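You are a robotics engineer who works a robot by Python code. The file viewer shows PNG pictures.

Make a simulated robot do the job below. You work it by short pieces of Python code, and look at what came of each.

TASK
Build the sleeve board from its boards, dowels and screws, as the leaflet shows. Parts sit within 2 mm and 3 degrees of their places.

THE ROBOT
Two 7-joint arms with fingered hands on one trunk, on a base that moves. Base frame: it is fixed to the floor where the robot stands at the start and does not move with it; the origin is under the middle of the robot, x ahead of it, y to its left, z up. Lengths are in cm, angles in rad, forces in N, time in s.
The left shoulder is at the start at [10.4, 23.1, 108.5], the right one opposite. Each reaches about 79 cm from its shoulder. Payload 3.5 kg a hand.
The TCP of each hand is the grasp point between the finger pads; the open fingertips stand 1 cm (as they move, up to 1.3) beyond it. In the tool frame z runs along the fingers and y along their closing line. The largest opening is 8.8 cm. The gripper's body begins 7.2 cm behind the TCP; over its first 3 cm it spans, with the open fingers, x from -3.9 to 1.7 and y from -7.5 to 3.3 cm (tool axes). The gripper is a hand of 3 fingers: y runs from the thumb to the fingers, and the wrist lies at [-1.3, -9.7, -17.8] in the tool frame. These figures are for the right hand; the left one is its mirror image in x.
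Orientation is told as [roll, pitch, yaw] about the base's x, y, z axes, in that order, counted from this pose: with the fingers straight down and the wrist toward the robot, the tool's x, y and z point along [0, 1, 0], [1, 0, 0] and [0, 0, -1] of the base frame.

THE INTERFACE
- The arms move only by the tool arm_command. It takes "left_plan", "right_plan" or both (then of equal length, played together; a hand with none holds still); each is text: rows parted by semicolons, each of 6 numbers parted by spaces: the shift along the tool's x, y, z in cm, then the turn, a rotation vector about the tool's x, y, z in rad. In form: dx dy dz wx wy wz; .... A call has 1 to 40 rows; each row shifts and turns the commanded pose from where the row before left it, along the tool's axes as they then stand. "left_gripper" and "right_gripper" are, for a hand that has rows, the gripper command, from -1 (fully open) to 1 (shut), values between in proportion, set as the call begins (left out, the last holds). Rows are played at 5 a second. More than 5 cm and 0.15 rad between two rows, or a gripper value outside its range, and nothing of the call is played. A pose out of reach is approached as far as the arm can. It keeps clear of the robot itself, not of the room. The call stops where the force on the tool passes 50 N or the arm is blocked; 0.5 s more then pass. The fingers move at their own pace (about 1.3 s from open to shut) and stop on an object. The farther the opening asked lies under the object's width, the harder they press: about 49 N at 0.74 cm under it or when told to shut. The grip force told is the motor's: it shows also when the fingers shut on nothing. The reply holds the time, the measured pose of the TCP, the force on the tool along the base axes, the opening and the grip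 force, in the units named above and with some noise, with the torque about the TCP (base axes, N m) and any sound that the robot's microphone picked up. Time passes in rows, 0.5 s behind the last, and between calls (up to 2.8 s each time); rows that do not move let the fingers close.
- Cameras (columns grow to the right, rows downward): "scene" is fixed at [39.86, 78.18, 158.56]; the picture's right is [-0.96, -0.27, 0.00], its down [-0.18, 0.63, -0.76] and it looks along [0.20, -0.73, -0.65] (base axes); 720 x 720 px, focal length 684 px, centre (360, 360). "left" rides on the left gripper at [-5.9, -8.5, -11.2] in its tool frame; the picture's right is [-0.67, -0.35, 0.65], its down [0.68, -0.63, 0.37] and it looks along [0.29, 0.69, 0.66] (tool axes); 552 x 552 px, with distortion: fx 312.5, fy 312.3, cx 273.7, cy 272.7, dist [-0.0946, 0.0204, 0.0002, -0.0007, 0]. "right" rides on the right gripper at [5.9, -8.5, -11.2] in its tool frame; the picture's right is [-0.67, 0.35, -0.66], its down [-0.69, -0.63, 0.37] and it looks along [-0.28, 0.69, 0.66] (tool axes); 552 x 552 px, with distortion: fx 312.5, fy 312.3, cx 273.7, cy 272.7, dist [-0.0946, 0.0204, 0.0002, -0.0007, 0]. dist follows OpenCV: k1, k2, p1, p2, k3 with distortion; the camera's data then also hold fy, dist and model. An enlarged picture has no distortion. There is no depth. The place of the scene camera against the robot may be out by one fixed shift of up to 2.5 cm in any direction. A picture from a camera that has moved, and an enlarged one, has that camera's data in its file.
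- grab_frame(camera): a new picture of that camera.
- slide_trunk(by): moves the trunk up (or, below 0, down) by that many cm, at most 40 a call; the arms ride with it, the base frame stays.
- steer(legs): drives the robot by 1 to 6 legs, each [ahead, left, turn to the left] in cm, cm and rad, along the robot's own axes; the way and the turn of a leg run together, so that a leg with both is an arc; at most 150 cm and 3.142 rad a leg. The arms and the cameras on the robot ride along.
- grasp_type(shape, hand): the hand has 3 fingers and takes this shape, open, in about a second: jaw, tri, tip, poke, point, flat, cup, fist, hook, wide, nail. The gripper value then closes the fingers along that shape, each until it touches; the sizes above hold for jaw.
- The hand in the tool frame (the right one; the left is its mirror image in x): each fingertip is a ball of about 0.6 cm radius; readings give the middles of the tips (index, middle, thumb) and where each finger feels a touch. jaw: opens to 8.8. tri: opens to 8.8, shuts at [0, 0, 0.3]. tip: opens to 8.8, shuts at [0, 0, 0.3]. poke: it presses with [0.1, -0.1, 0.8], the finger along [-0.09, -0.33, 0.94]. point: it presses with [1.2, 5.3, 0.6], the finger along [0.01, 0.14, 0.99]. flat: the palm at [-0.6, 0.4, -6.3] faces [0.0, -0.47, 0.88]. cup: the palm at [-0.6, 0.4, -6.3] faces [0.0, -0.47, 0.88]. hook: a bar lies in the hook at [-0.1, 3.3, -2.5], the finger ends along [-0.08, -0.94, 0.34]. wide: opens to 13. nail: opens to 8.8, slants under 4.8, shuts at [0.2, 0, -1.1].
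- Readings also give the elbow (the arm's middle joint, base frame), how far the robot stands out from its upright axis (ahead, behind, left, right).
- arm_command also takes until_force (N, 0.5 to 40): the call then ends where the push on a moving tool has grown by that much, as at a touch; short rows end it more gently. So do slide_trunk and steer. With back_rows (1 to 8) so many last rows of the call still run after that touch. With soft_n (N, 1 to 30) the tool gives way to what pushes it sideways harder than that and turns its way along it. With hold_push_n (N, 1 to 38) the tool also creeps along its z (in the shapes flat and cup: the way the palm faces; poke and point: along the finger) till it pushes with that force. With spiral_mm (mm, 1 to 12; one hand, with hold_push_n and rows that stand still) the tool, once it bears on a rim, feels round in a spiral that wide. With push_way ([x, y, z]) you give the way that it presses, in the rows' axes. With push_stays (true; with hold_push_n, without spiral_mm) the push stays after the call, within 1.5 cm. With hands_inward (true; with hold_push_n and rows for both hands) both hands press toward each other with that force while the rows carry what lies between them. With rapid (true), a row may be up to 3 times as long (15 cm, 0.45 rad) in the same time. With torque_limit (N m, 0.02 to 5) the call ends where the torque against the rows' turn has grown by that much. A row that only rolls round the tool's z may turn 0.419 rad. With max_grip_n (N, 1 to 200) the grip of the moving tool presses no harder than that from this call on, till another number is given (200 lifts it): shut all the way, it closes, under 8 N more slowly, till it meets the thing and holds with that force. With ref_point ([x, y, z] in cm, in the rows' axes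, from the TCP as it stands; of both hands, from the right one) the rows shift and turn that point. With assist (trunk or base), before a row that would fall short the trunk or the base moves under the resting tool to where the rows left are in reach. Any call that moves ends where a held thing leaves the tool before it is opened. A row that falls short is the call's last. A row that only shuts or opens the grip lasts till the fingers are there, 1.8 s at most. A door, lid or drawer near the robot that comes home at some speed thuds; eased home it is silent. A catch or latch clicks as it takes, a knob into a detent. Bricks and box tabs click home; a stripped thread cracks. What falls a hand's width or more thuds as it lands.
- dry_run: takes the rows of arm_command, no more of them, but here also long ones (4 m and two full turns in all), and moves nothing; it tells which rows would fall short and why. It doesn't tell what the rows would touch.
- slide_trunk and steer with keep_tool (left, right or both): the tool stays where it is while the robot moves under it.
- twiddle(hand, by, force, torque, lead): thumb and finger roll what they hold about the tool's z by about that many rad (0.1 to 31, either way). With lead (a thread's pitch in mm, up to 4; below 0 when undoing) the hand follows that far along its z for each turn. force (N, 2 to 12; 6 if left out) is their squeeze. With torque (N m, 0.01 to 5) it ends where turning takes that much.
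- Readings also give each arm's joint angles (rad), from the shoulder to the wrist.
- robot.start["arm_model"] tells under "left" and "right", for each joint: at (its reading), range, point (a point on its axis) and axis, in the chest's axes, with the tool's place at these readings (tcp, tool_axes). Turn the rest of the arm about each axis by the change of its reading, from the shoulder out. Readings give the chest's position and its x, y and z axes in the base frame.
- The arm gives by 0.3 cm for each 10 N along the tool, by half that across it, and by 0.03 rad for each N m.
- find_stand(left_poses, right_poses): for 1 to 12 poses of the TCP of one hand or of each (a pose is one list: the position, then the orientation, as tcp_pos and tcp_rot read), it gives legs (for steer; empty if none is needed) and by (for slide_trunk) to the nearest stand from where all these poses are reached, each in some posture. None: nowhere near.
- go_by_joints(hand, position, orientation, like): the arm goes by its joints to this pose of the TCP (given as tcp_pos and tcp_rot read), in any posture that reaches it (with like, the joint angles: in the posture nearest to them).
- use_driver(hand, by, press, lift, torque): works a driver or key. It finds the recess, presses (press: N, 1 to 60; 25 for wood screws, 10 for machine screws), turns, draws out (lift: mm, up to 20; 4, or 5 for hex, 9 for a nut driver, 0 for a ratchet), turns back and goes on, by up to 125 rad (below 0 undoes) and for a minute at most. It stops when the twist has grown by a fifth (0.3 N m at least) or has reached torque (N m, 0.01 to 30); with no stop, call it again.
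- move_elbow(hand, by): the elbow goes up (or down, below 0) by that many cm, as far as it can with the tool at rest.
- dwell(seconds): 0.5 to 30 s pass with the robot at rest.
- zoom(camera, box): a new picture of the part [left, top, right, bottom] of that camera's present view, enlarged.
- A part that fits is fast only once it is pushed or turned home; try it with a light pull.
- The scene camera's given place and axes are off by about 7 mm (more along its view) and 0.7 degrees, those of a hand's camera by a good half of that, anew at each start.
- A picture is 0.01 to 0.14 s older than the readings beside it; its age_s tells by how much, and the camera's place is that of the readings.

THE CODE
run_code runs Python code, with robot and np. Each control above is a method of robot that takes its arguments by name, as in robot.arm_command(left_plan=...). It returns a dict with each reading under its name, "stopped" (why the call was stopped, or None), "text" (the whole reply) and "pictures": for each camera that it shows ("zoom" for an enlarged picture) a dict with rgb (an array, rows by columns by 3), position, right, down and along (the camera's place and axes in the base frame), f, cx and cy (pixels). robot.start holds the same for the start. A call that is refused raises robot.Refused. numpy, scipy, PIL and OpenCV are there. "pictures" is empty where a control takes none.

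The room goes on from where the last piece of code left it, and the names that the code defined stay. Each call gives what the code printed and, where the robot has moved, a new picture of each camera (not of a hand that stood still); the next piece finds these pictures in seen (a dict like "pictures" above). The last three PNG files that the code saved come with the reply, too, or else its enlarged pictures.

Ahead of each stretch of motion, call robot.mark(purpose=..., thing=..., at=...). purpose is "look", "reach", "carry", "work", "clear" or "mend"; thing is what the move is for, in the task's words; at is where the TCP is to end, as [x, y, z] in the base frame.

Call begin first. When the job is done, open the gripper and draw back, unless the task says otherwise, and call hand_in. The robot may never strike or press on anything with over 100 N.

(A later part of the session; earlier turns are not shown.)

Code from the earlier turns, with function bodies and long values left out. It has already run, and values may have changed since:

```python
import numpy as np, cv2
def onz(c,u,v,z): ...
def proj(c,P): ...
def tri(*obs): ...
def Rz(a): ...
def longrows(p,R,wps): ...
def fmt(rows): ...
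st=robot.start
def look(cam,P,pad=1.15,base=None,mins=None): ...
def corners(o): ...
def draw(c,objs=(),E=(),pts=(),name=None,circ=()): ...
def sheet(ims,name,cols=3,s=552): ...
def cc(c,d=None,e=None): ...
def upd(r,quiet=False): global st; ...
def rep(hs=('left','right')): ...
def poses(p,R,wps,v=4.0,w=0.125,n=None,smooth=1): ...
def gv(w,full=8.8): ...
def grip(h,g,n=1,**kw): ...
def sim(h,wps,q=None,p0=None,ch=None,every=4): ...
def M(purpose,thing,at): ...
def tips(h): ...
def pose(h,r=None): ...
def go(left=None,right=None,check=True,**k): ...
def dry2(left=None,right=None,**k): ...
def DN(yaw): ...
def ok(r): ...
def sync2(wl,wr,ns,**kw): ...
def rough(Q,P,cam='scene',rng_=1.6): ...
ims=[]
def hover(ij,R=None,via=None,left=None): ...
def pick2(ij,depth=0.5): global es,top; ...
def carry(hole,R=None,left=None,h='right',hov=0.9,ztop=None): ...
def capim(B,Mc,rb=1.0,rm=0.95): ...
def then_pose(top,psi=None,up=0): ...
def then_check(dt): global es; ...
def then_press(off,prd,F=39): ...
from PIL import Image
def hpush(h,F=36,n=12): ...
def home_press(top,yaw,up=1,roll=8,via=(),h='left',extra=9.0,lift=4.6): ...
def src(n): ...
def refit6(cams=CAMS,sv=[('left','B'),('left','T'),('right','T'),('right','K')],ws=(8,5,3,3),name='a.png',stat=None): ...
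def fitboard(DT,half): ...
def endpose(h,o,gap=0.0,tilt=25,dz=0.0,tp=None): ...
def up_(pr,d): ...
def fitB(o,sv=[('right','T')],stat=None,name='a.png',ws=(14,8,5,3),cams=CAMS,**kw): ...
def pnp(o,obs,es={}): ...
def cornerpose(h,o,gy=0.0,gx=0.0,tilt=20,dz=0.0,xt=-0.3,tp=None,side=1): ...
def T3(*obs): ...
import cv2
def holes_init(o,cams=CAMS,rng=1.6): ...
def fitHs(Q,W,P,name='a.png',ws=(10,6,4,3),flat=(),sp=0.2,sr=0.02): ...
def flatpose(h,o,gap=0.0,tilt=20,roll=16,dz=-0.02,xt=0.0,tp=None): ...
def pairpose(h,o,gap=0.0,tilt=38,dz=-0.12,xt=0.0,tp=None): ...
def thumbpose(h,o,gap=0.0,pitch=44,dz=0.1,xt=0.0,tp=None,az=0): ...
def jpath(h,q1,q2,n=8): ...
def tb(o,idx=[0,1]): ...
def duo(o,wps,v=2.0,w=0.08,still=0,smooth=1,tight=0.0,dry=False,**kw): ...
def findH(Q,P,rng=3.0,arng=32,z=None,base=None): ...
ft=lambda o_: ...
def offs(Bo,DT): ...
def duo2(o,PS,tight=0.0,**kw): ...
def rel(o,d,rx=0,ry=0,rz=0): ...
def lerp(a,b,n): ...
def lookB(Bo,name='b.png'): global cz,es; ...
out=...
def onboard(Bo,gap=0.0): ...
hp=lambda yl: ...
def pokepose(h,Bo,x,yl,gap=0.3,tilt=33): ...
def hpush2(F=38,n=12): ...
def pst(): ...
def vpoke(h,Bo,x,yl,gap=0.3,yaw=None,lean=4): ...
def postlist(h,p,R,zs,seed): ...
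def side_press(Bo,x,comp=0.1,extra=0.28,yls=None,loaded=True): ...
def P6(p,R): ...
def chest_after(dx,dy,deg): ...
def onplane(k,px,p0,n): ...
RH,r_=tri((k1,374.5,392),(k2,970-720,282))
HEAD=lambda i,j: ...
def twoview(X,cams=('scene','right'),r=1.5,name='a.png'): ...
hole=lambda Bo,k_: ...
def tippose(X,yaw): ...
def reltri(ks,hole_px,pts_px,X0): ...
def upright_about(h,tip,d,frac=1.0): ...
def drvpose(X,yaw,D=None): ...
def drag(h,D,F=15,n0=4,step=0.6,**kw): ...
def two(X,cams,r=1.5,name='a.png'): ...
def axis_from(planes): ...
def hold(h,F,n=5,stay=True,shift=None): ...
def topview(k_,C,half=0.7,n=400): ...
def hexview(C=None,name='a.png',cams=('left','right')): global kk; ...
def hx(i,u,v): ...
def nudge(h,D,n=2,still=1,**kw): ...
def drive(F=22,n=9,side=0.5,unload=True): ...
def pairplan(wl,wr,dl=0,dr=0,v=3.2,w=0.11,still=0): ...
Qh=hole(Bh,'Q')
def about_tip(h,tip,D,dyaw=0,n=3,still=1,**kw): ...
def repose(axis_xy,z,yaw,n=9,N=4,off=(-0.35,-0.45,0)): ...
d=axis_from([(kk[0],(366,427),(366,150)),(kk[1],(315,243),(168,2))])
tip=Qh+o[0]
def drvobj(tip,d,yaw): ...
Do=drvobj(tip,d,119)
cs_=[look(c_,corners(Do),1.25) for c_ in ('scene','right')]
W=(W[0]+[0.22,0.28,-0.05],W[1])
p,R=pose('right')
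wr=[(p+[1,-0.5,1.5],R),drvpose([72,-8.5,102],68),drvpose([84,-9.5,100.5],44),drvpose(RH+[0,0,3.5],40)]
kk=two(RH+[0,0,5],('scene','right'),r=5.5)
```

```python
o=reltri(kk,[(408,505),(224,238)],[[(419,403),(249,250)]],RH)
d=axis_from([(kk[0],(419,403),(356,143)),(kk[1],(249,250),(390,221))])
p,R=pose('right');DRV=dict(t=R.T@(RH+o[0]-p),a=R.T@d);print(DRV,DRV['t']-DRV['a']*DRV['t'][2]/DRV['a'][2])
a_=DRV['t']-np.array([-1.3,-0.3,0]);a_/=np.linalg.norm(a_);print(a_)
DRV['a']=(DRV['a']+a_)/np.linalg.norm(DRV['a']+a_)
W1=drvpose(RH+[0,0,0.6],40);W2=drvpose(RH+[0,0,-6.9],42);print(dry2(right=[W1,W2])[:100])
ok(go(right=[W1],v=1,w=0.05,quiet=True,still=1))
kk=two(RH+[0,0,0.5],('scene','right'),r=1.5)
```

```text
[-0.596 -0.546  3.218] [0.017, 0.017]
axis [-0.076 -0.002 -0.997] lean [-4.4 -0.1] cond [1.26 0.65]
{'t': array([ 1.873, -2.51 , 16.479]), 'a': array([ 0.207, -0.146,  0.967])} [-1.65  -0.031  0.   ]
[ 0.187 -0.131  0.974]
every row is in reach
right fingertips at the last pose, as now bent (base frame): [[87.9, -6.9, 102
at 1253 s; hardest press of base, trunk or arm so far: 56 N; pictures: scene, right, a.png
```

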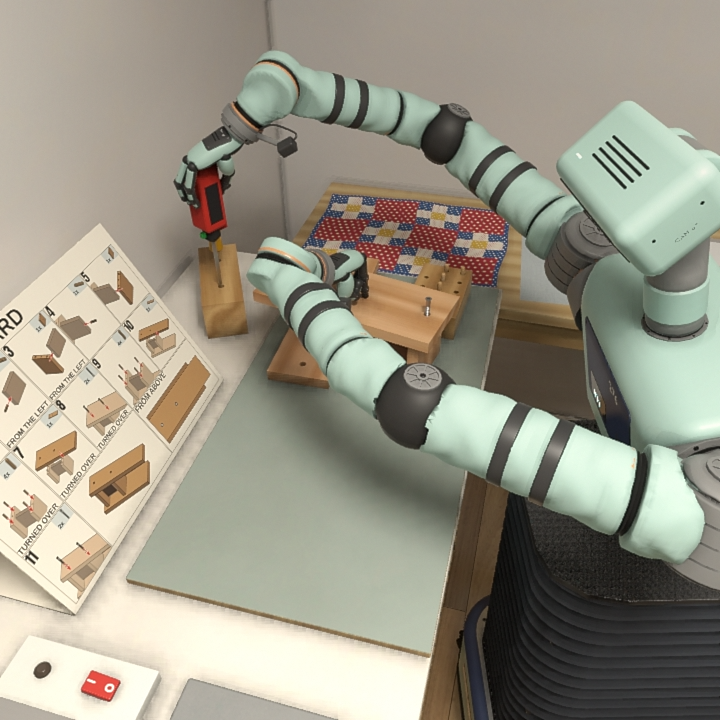

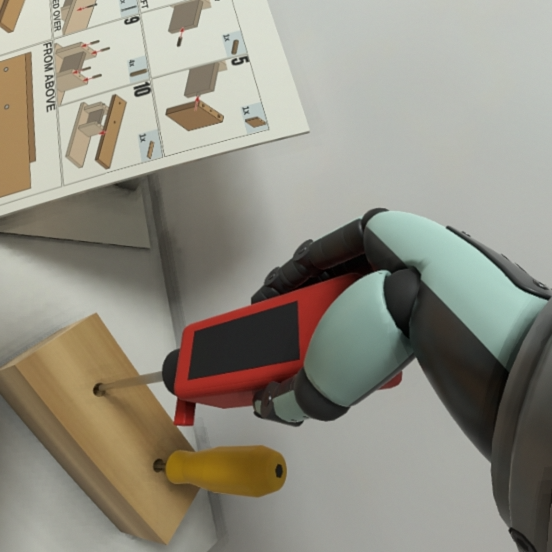

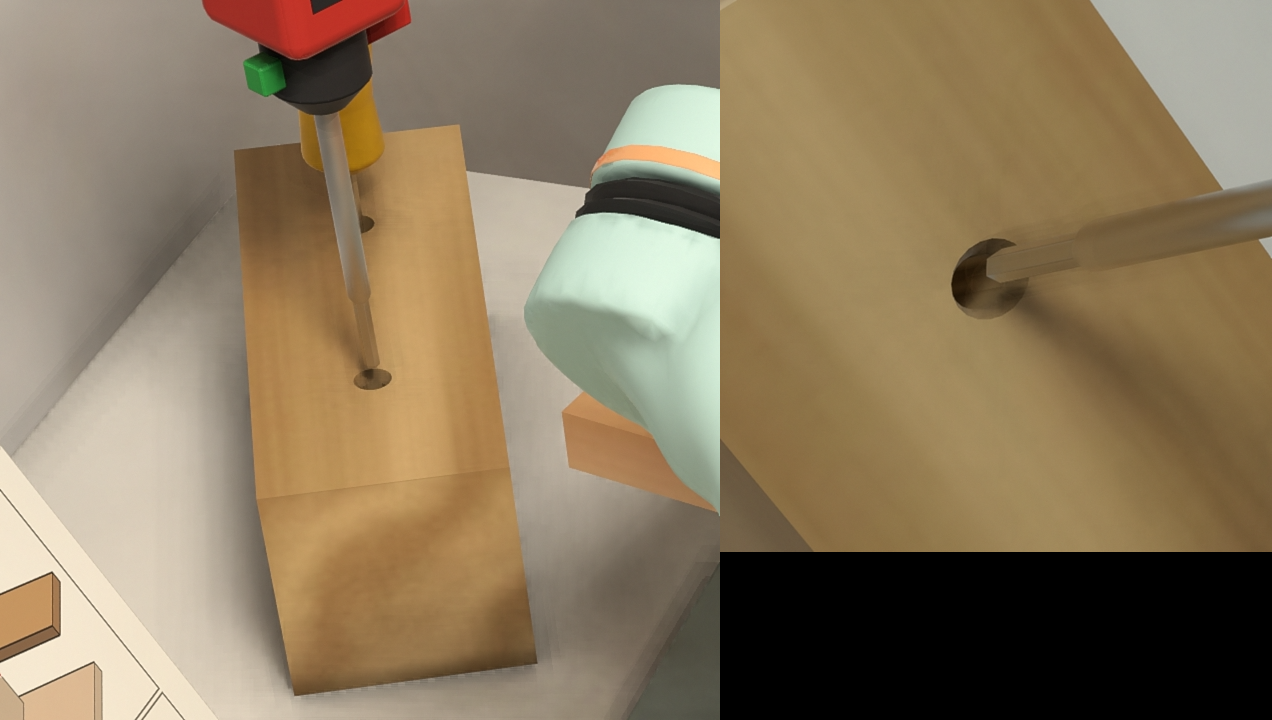

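```python
r=nudge('right',[0,-0.03,-7.5],n=15,still=0,until_force=6);rep(('right',));print('tip',pose('right')[0]+pose('right')[1]@DRV['t']-RH)
if (pose('right')[0]+pose('right')[1]@DRV['t']-RH)[2]<-6.0:
    grip('right',1,3,max_grip_n=4)
    p,R=pose('right')
    PS=[(p,R)]*2+poses(p,R,[(np.array([88.0,-9.4,104.1]),DN(48))],v=0.5,w=0.07)
    ok(upd(robot.arm_command(right_plan=fmt(longrows(p,R,PS)),right_gripper=gv(6.8)),True));rep(('right',))
kk=two(RH+[0,0,9],('scene','right'),r=8)
```

```text
t 1256.7 stopped: stopped in row 15 (right hand): the force on the tool changed by as much as was asked; the commanded pose now lies on the row's line, as far along as the tool got
  right [87.18, -8.33, 103.21] [-11.5  -7.7  40.6] F [-0.3, -0.1, -1.7] M [0.08, -0.04, 0.03] w 2.74 gf 14.1 elb [52.6, -29.4, 113.82] q [ 1.7   1.4  -1.18  1.38 -1.86  1.13  2.78]
  | left_touch: [[-0.2, 0.6, 0.87], -, -]
  | right_touch: [[0.45, 1.13, 0.29], [-0.93, 1.82, 0.68], [-1.59, -2.49, 0.04]]
  | right joints allow a turn about the tool's z of: [0.175, -1.047]
  | hardest press of base, trunk or arm so far: 56 N
  | stops so far: 6, the hardest at 54 N
  | stopped in row 15 (right hand): the force on the tool changed by as much as was asked; the commanded pose now lies on the row's line, as far along as the tool got
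tip [-0.152  0.012 -6.439]
t 1257.9 stopped: None
  right [86.97, -8.33, 103.26] [-11.6  -7.3  40.6] F [-1.0, -0.6, 1.9] M [-0.14, 0.1, 0.02] w 3.01 gf 4.0 elb [52.57, -29.39, 113.98] q [ 1.71  1.4  -1.18  1.38 -1.86  1.14  2.77]
  | left_touch: [[-0.23, 0.57, 0.81], -, -]
  | right_touch: [[0.46, 1.24, 0.38], [-1.04, 1.58, 0.48], [-0.82, -2.72, 0.29]]
  | right joints allow a turn about the tool's z of: [0.175, -1.047]
  | hardest press of base, trunk or arm so far: 56 N
  | stops so far: 6, the hardest at 54 N
  tips [[0.6, 1.58, 0.43], [-0.89, 2.01, 0.43], [-0.93, -3.08, 0.12]]
t 1262.5 stopped: None
  right [88.21, -9.31, 103.94] [-0.1 -0.3 47.9] F [-0.4, -0.2, -0.5] M [-0.03, 0.03, 0.0] w 6.99 gf 0.2 elb [55.74, -24.49, 114.42] q [ 1.8   1.22 -1.2   0.89 -1.64  1.48  2.23]
  | left_touch: [[-0.18, 0.63, 0.85], -, -]
  | right joints allow a turn about the tool's z of: [0.524, -0.349]
  | hardest press of base, trunk or arm so far: 56 N
  | stops so far: 6, the hardest at 54 N
at 1263 s; hardest press of base, trunk or arm so far: 56 N; pictures: scene, right, a.png
```

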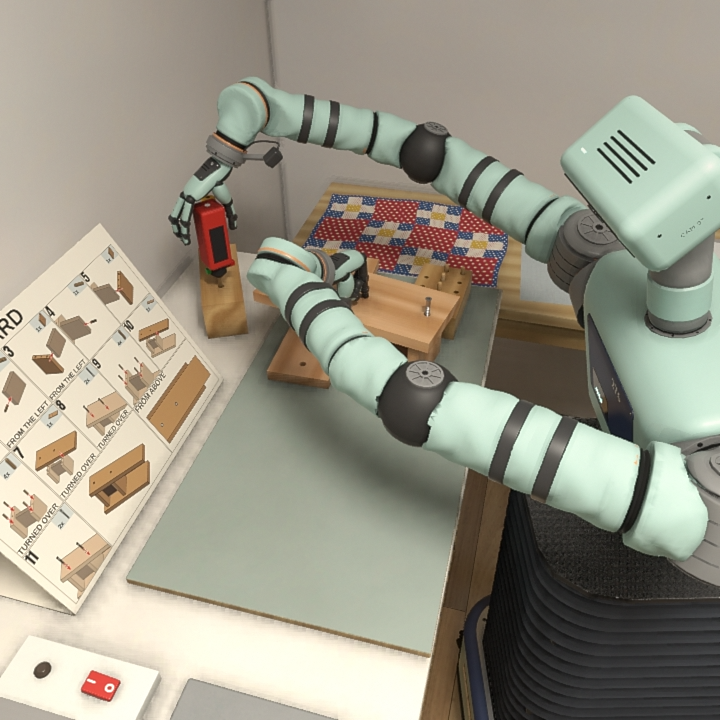

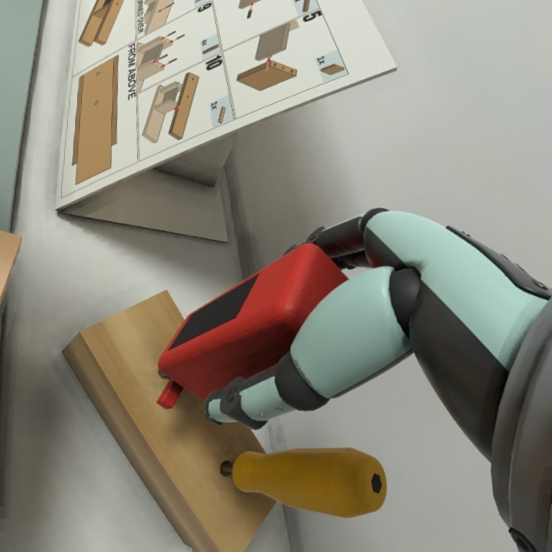

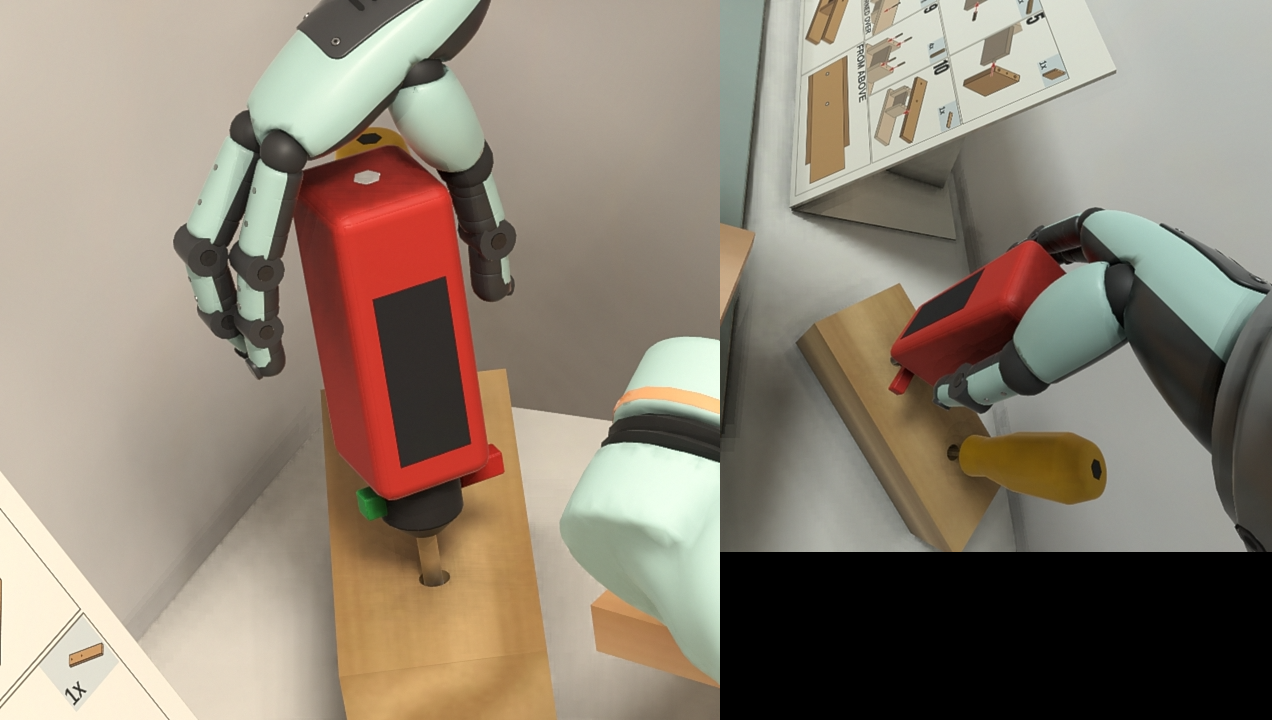

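```python
k_=kk[0];top=onz(k_,366,177,108.62);a=onz(k_,373,299,104.9);b=onz(k_,446,277,104.9);ydr=np.degrees(np.arctan2(*(a-b)[[1,0]]));hol=onz(k_,433,578,92.94);print(top,ydr,hol)
RH=np.r_[hol[:2],92.94]
def regrip(top,ydr,off=(-0.2,-0.3,0)):
    global DRV
    ax=top+(RH-top)*(108.62-103.3)/(108.62-92.94);R_=DN(ydr);G=ax-R_@np.array(off)
    M('reach','electric driver',G)
    ok(go(right=[(G,R_)],v=0.6,rg=gv(5.2),quiet=True,still=1));print(pose('right')[0]-G)
    grip('right',1,4,max_grip_n=18)
    p,R=pose('right');d=(RH-top)/np.linalg.norm(RH-top);DRV=dict(t=R.T@(top+d*22.2-p),a=R.T@d);print(DRV)
regrip(top,ydr)
```

```text
[ 87.833  -9.34  108.62 ] 48.31139832539875 [88.01  -9.682 92.94 ]
[-0.033 -0.071 -0.06 ]
t 1266.0 stopped: None
  right [87.96, -9.12, 103.24] [-0.2 -0.6 48.5] F [0.6, 0.8, 0.0] M [0.13, -0.13, 0.04] w 3.24 gf 18.2 elb [55.44, -25.14, 114.09] q [ 1.78  1.23 -1.19  0.93 -1.63  1.45  2.25]
  | left_touch: [[-0.23, 0.55, 0.83], -, -]
  | right_touch: [[0.5, 1.75, 0.26], [-0.94, 1.79, 0.4], [-0.03, -2.43, 0.3]]
  | right joints allow a turn about the tool's z of: [0.524, -0.349]
  | hardest press of base, trunk or arm so far: 56 N
  | stops so far: 6, the hardest at 54 N
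  tips [[0.45, 1.94, 0.32], [-0.95, 1.98, 0.45], [-0.02, -2.91, 0.26]]
{'t': array([-0.492, -0.613, 16.81 ]), 'a': array([-0.019, -0.019,  1.   ])}
at 1266 s; hardest press of base, trunk or arm so far: 56 N; pictures: scene, right
```

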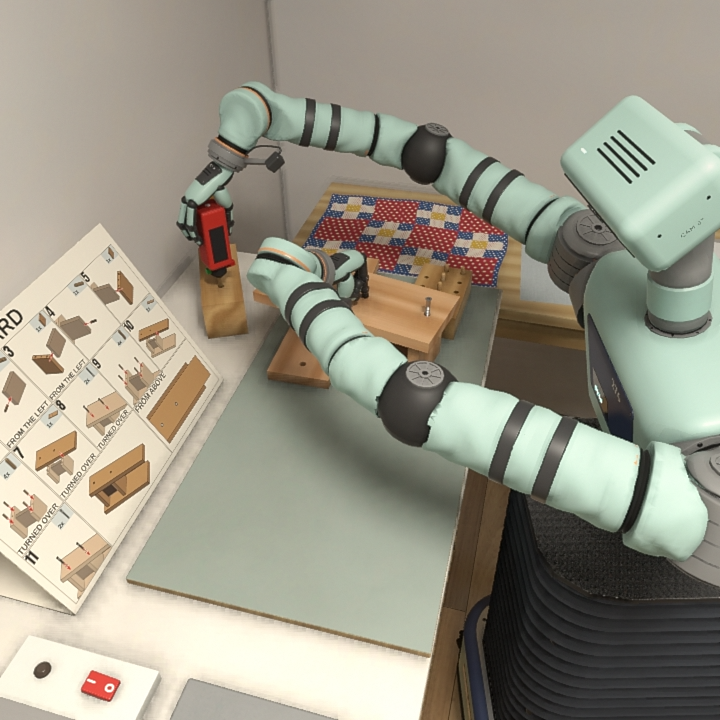

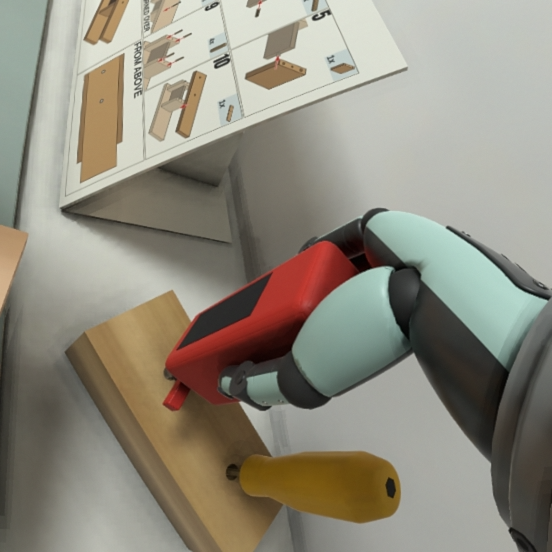

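```python
kk=two(Qh+[0,0,2.8],('scene','left'),r=0.8,name='b.png')
HQ_=Qh+[0,0,2.8]
Image.fromarray(np.hstack([topview(kk[0],HQ_,n=600,half=0.9),topview(kk[1],HQ_,n=600,half=0.9)])).save('a.png')
```

```text
at 1266 s; hardest press of base, trunk or arm so far: 56 N; pictures: b.png, a.png
```

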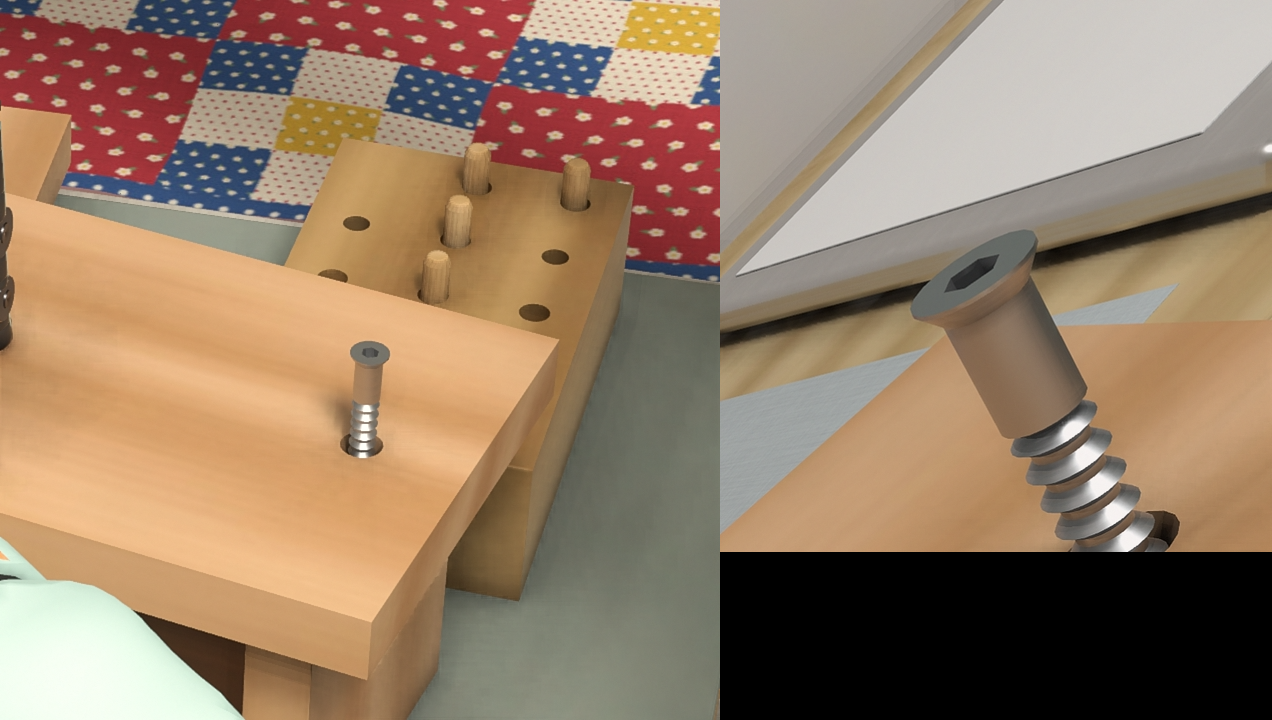

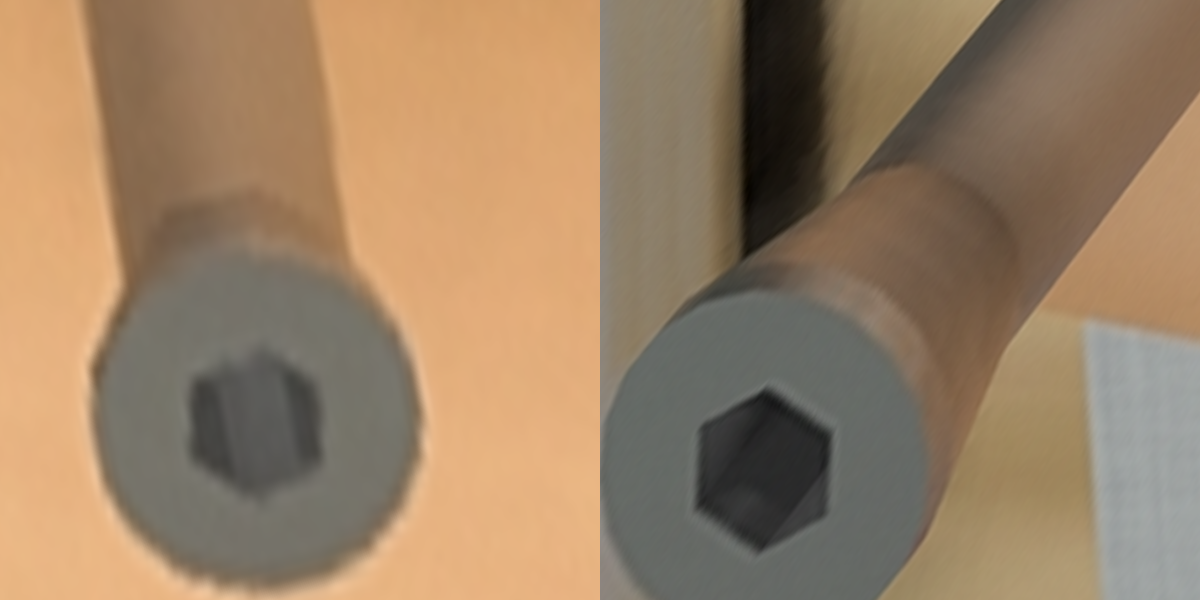

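```python
HQ_,rs=tri((kk[0],370,353),(kk[1],252,273));print(HQ_,rs,Qh)
Qh=onz(kk[0],361,444,97.97);HQ_=onz(kk[0],370,353,100.77);print(Qh,HQ_)
p,R=pose('right')
wr=[(p+[-0.1,0.1,7.8],R),drvpose([82,-11,100.8],52),drvpose([62,-15.5,102],78),drvpose([51.5,-9,102.8],88),drvpose(HQ_+[0,0,1.0],88)]
t=dry2(right=wr);print(t[:100])
M('carry','electric driver',wr[-1][0])
PS=poses(p,R,wr[:1],v=1.3,smooth=0)+poses(*wr[0],wr[1:],v=3.0,w=0.11);PS+=[PS[-1]]
if t.startswith('every'):
    ok(upd(robot.arm_command(right_plan=fmt(longrows(p,R,PS))),True));rep(('right',));print(st['right_fingertips'])
    hexview(HQ_+[0,0,0.3],cams=('left','right'))
```

```text
[ 50.891  -3.875 100.881] [0.011, 0.011] [51.057 -3.695 97.952]
[50.97  -4.001 97.97 ] [ 50.91   -4.013 100.77 ]
every row is in reach
right fingertips at the last pose, as now bent (base frame): [[50.5, -1.4, 118
t 1271.4 stopped: None
  right [50.76, -3.43, 118.82] [ 1.8 -0.7 87.7] F [0.1, -0.1, -2.7] M [0.03, 0.0, -0.02] w 3.16 gf 17.9 elb [43.46, -35.43, 120.3] q [ 2.22  1.75 -1.07  2.   -1.18  1.78  2.38]
  | left_touch: [[-0.22, 0.6, 0.74], -, -]
  | right_touch: [[0.38, 1.57, 0.33], [-0.88, 1.53, 0.38], [0.07, -2.56, 0.36]]
  | right joints allow a turn about the tool's z of: [0.524, -1.571]
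  | hardest press of base, trunk or arm so far: 56 N
  | stops so far: 6, the hardest at 54 N
[[0.48, 1.93, 0.39], [-0.95, 1.98, 0.45], [-0.04, -2.99, 0.29]]
at 1271 s; hardest press of base, trunk or arm so far: 56 N; pictures: scene, right, a.png
```

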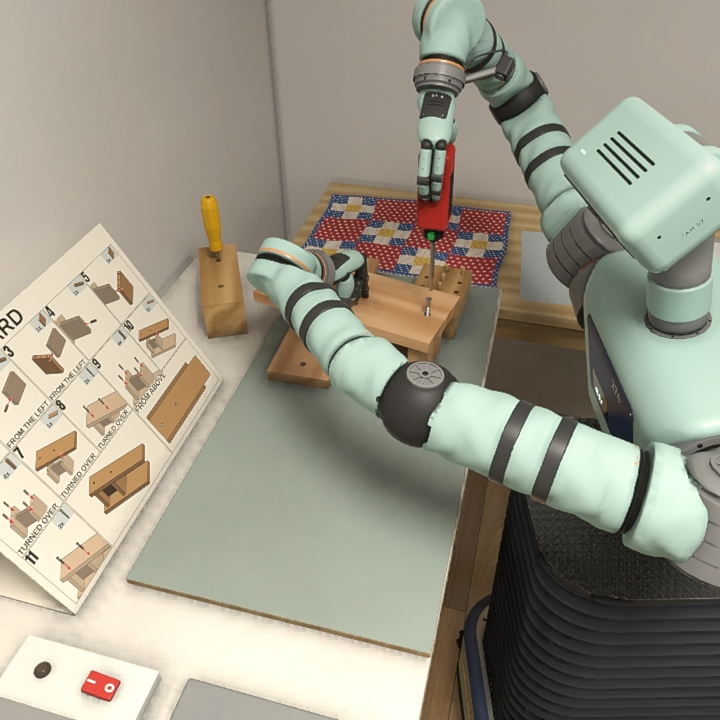

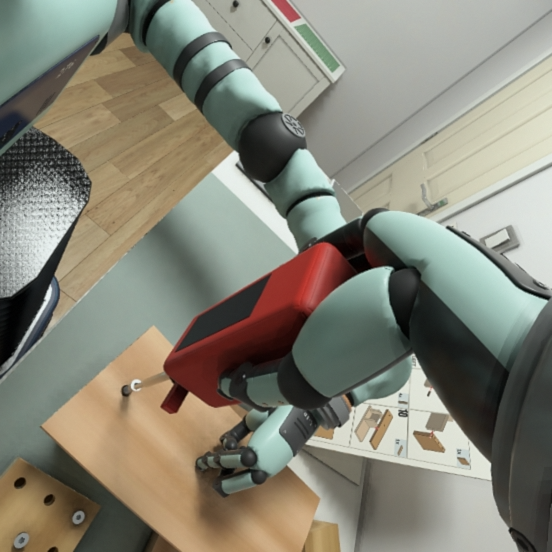

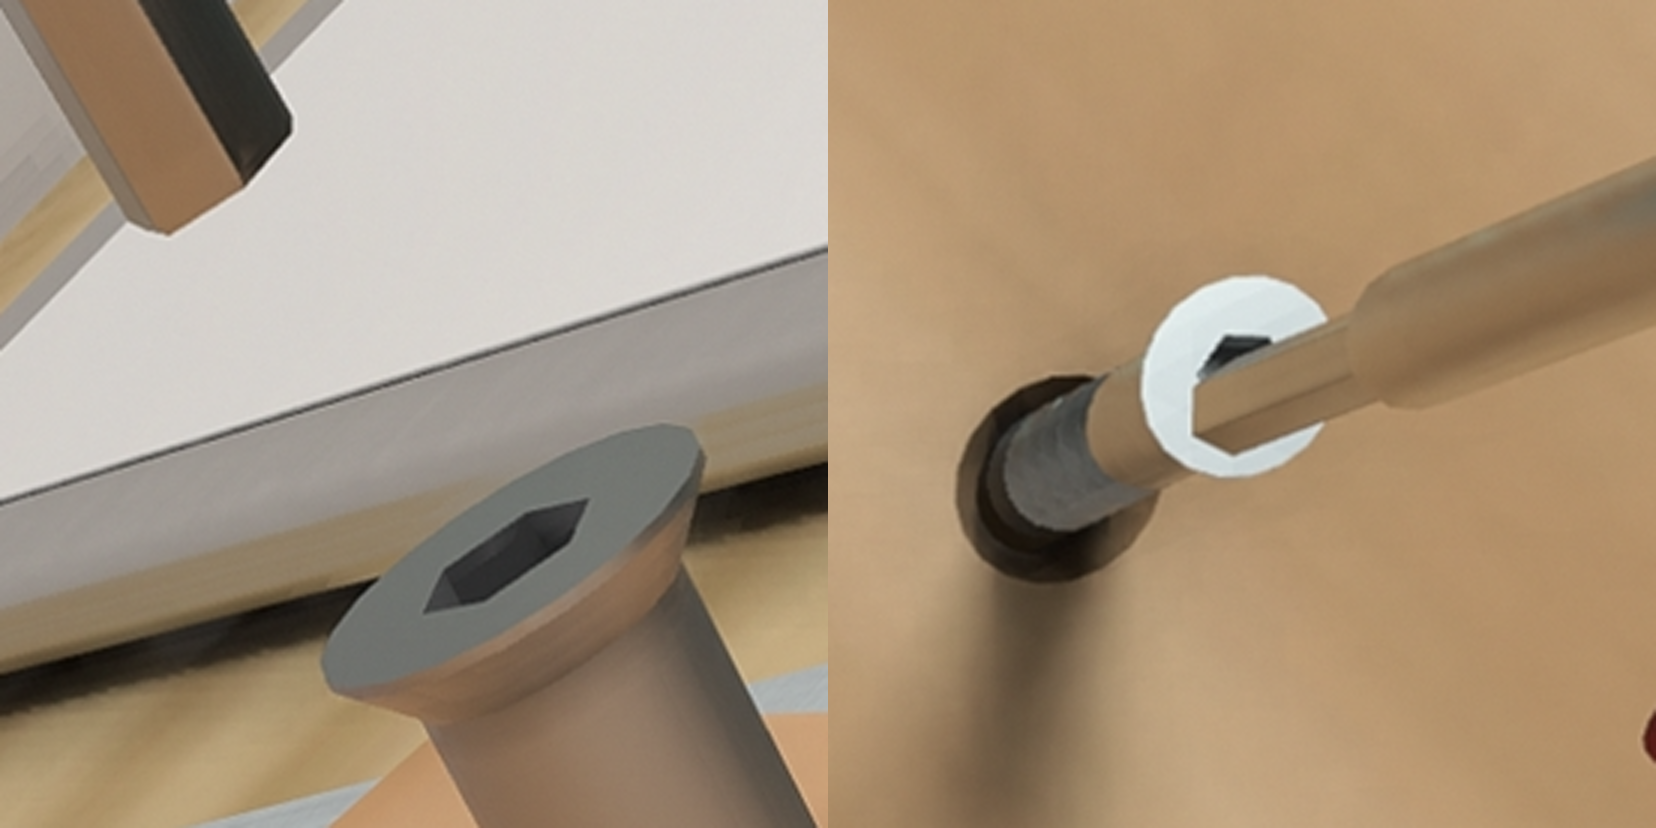

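```python
o=reltri(kk,[hx(0,506,556),hx(1,1240,376)],[[hx(0,210,174),hx(1,1235,408)]],HQ_)
p,R=pose('right');DRV['t']=R.T@(HQ_+o[0]-p);a_=DRV['t']-np.array([-0.2,-0.5,0]);DRV['a']=a_/np.linalg.norm(a_);print(DRV)
W=drvpose(HQ_+[0,0,0.35],114)
ok(go(right=[W],v=0.4,w=0.1,quiet=True,still=2))
hexview(HQ_,cams=('left','right'))
```

```text
[-0.176 -0.47   1.226] [0.003, 0.003]
{'t': array([-0.553, -1.272, 16.799]), 'a': array([-0.021, -0.046,  0.999])}
at 1274 s; hardest press of base, trunk or arm so far: 56 N; pictures: scene, right, a.png
```

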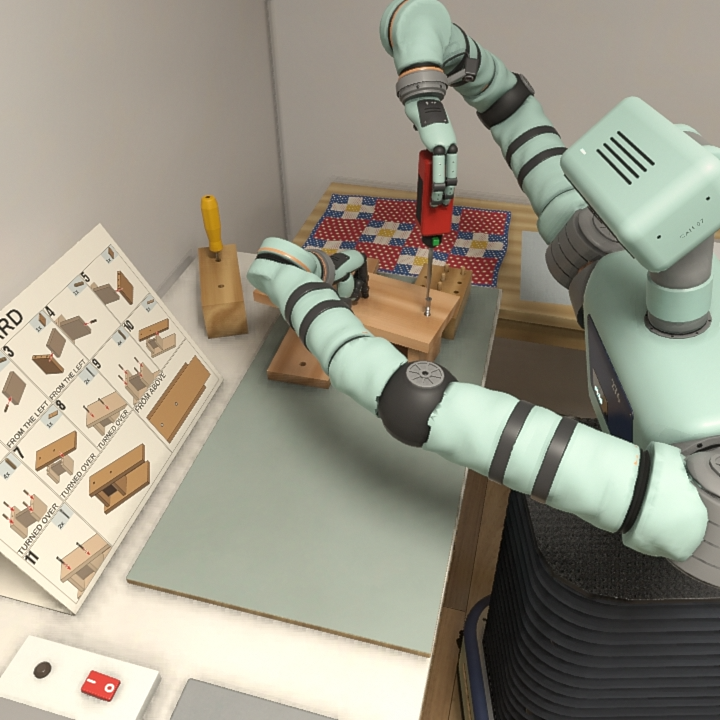

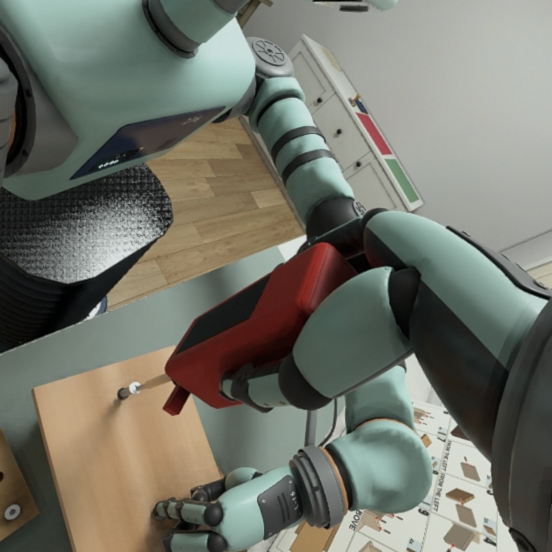

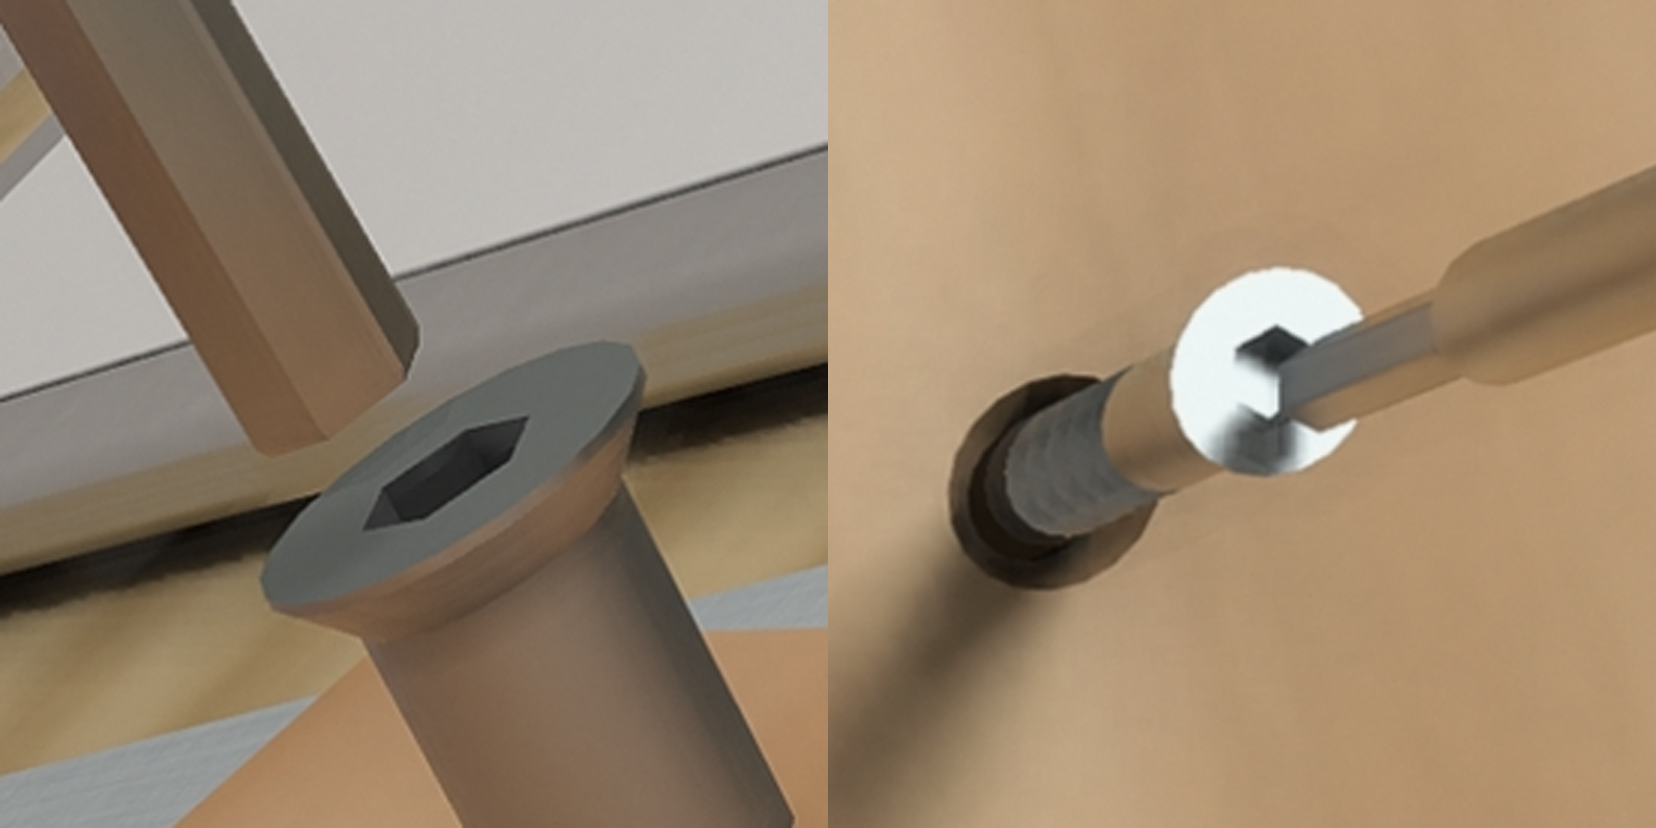

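```python
o=reltri(kk,[hx(0,446,473),hx(1,1274,370)],[[hx(0,338,391),hx(1,1321,384)]],HQ_)
nudge('right',-o[0]+[0,0,0.12]);hexview(HQ_,cams=('left','right'))
```

```text
[0.158 0.013 0.404] [0.001, 0.001]
at 1275 s; hardest press of base, trunk or arm so far: 56 N; pictures: scene, a.png
```

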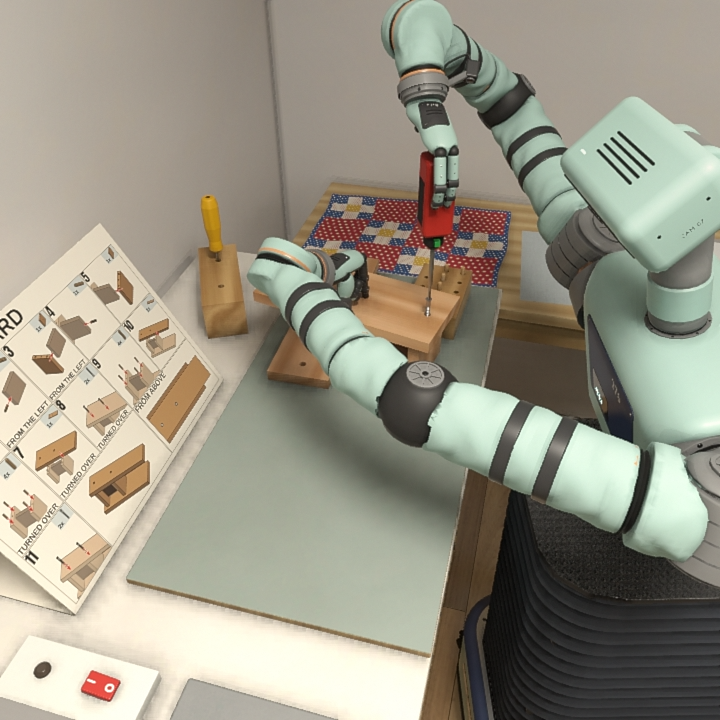

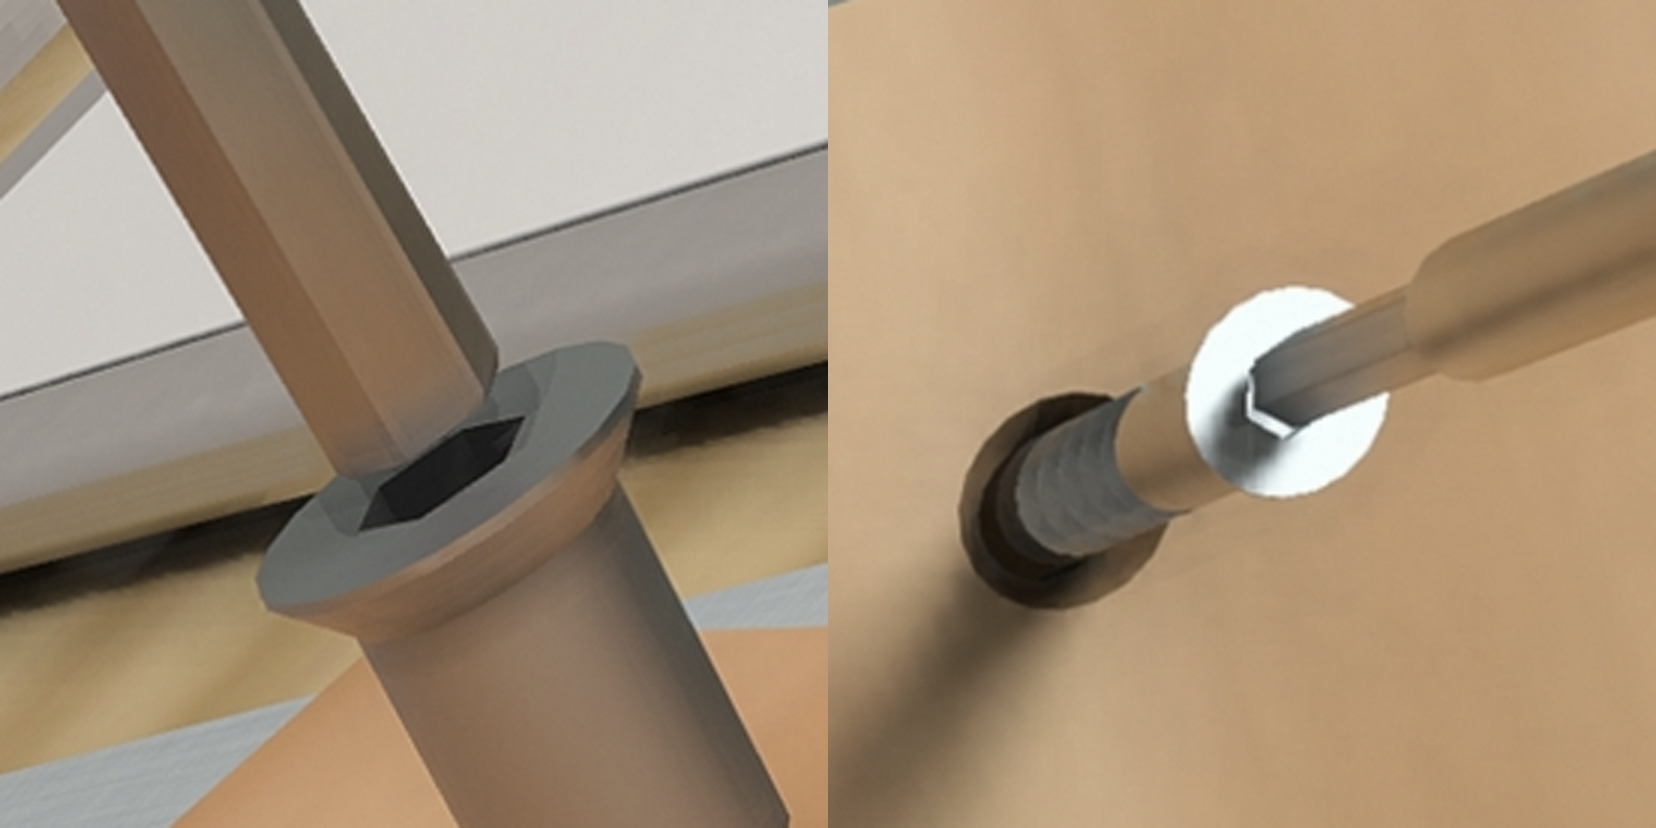

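```python
M('work','screw',pose('right')[0]-[0,0,3.3])
z0=pose('right')[0][2]
r=nudge('right',[0.02,0,-0.75],n=7,still=0,until_force=4);rep(('right',));dz=pose('right')[0][2]-z0;print(dz)
hexview(HQ_,cams=('left','right'))
```

```text
t 1276.4 stopped: stopped in row 6 (right hand): the force on the tool changed by as much as was asked; the commanded pose now lies on the row's line, as far along as the tool got
  right [50.42, -3.74, 117.47] [  0.9  -2.6 114. ] F [0.2, -0.2, -2.7] M [-0.02, 0.0, 0.0] w 3.17 gf 17.9 elb [44.72, -34.63, 119.83] q [ 2.11  1.7  -1.06  1.94 -1.04  1.89  1.86]
  | left_touch: [[-0.24, 0.61, 0.77], -, -]
  | right_touch: [[0.57, 1.47, 0.34], [-0.9, 1.57, 0.29], [0.03, -2.57, 0.36]]
  | right joints allow a turn about the tool's z of: [0.873, -1.222]
  | hardest press of base, trunk or arm so far: 56 N
  | stops so far: 6, the hardest at 54 N
  | stopped in row 6 (right hand): the force on the tool changed by as much as was asked; the commanded pose now lies on the row's line, as far along as the tool got
-0.39000000000000057
at 1276 s; hardest press of base, trunk or arm so far: 56 N; pictures: scene, right, a.png
```

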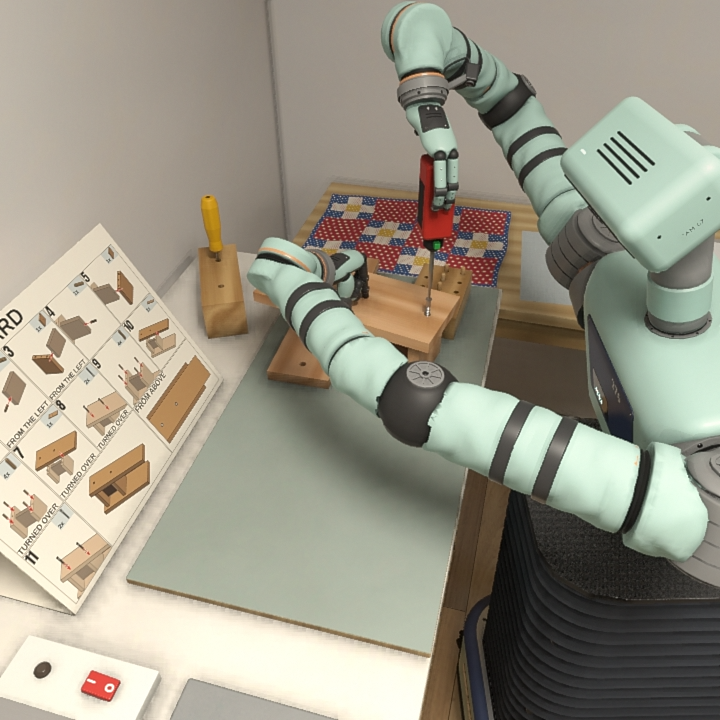

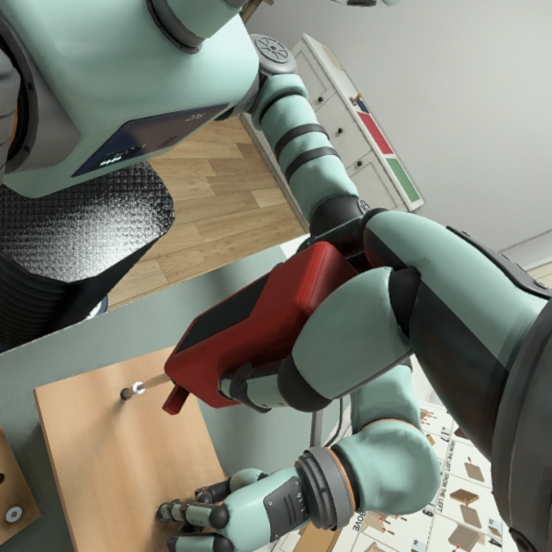

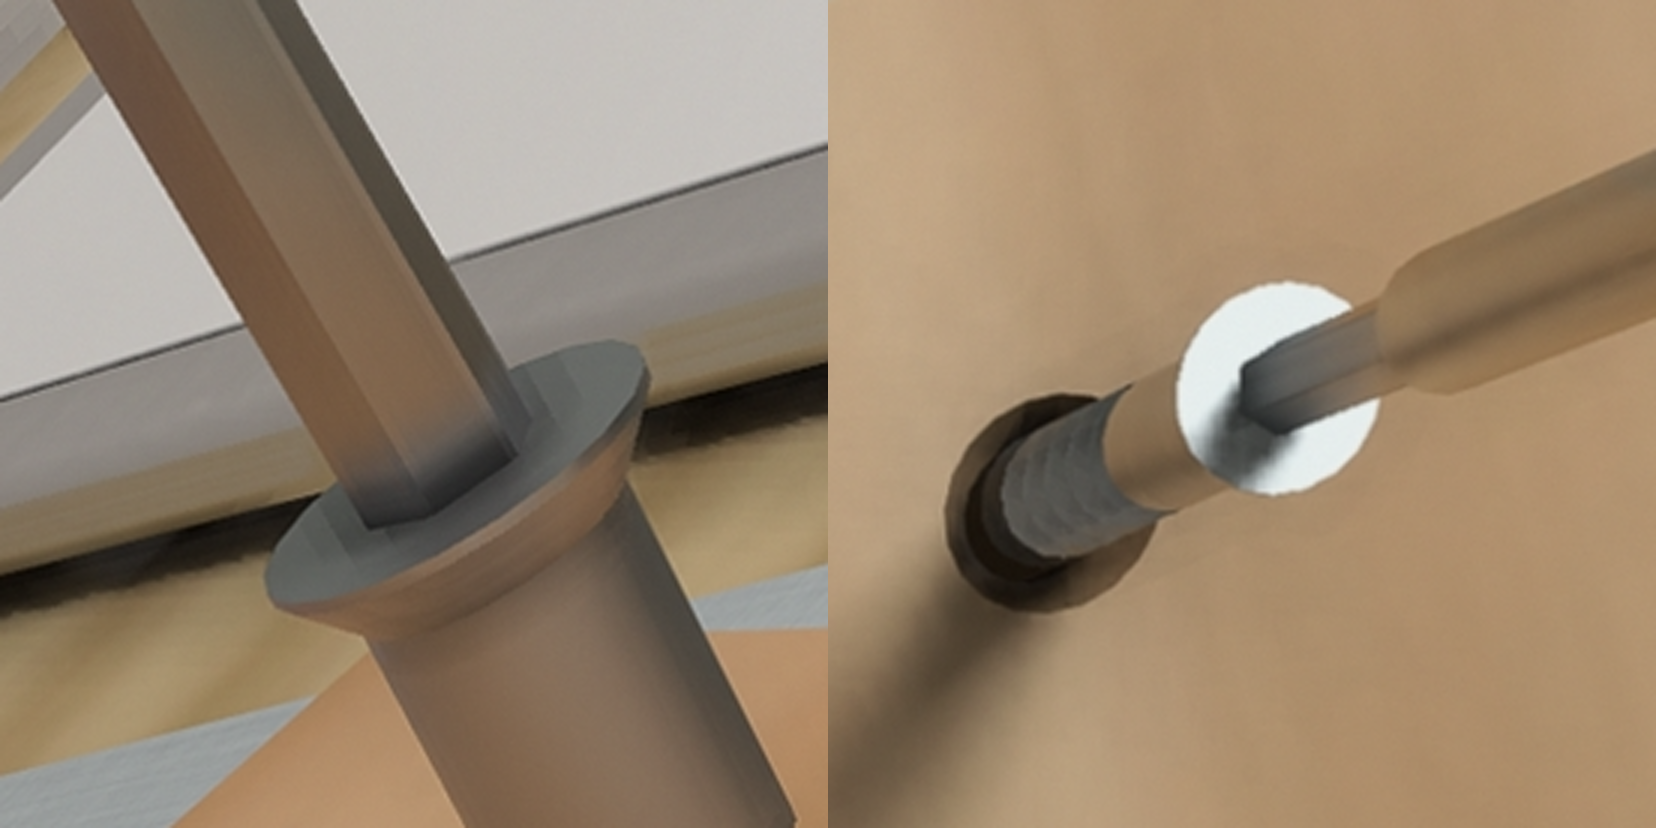

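```python
r=nudge('right',[0,0,-0.16],n=1,still=2,right_gripper=1,max_grip_n=36);rep(('right',));print(st['right_fingertips'])
if abs(st['right_fingertips'][2][0])<1.0 and st['right_contact_force'][2]>-1.5:
    drive(27,18,0.5)
kk=two(Qh+[0,0,5.2],('scene','left'),r=4.6)
```

```text
t 1277.5 stopped: None
  right [50.57, -3.61, 117.44] [  0.9  -2.5 114.2] F [0.0, -0.4, 0.5] M [-0.08, 0.01, 0.12] w 2.35 gf 36.0 elb [45.07, -34.3, 119.91] q [ 2.11  1.69 -1.06  1.93 -1.04  1.89  1.86]
  | left_touch: [[-0.23, 0.61, 0.86], -, -]
  | right_touch: [[0.61, 1.6, 0.35], [-1.0, 1.63, 0.35], [0.12, -2.62, 0.23]]
  | right joints allow a turn about the tool's z of: [0.873, -1.222]
  | hardest press of base, trunk or arm so far: 56 N
  | stops so far: 6, the hardest at 54 N
[[0.56, 1.83, 0.34], [-0.95, 1.88, 0.32], [0.03, -2.9, 0.34]]
1281.8 None [49.75, -3.76, 115.09] [  2.1  -2.9 115.7] F [-5.0, 0.6, 11.4] M [0.06, 0.63, 0.92] [[0.72, 1.58, 0.23], [-0.63, 2.43, 0.42], [-1.71, -2.53, -0.09]] | L [61.35, -5.59, 98.57] [4.8, -3.1, 30.9] []
1282.8 None [49.97, -3.67, 114.84] [  1.7  -3.6 115.9] F [-3.9, 3.4, -9.4] M [0.48, 0.61, 1.01] [[0.76, 1.39, 0.32], [-0.72, 2.43, 0.47], [-2.14, -2.43, -0.25]] | L [61.45, -5.68, 98.49] [5.3, -1.5, 31.6] []
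at 1283 s; hardest press of base, trunk or arm so far: 56 N; pictures: scene, right, a.png
```

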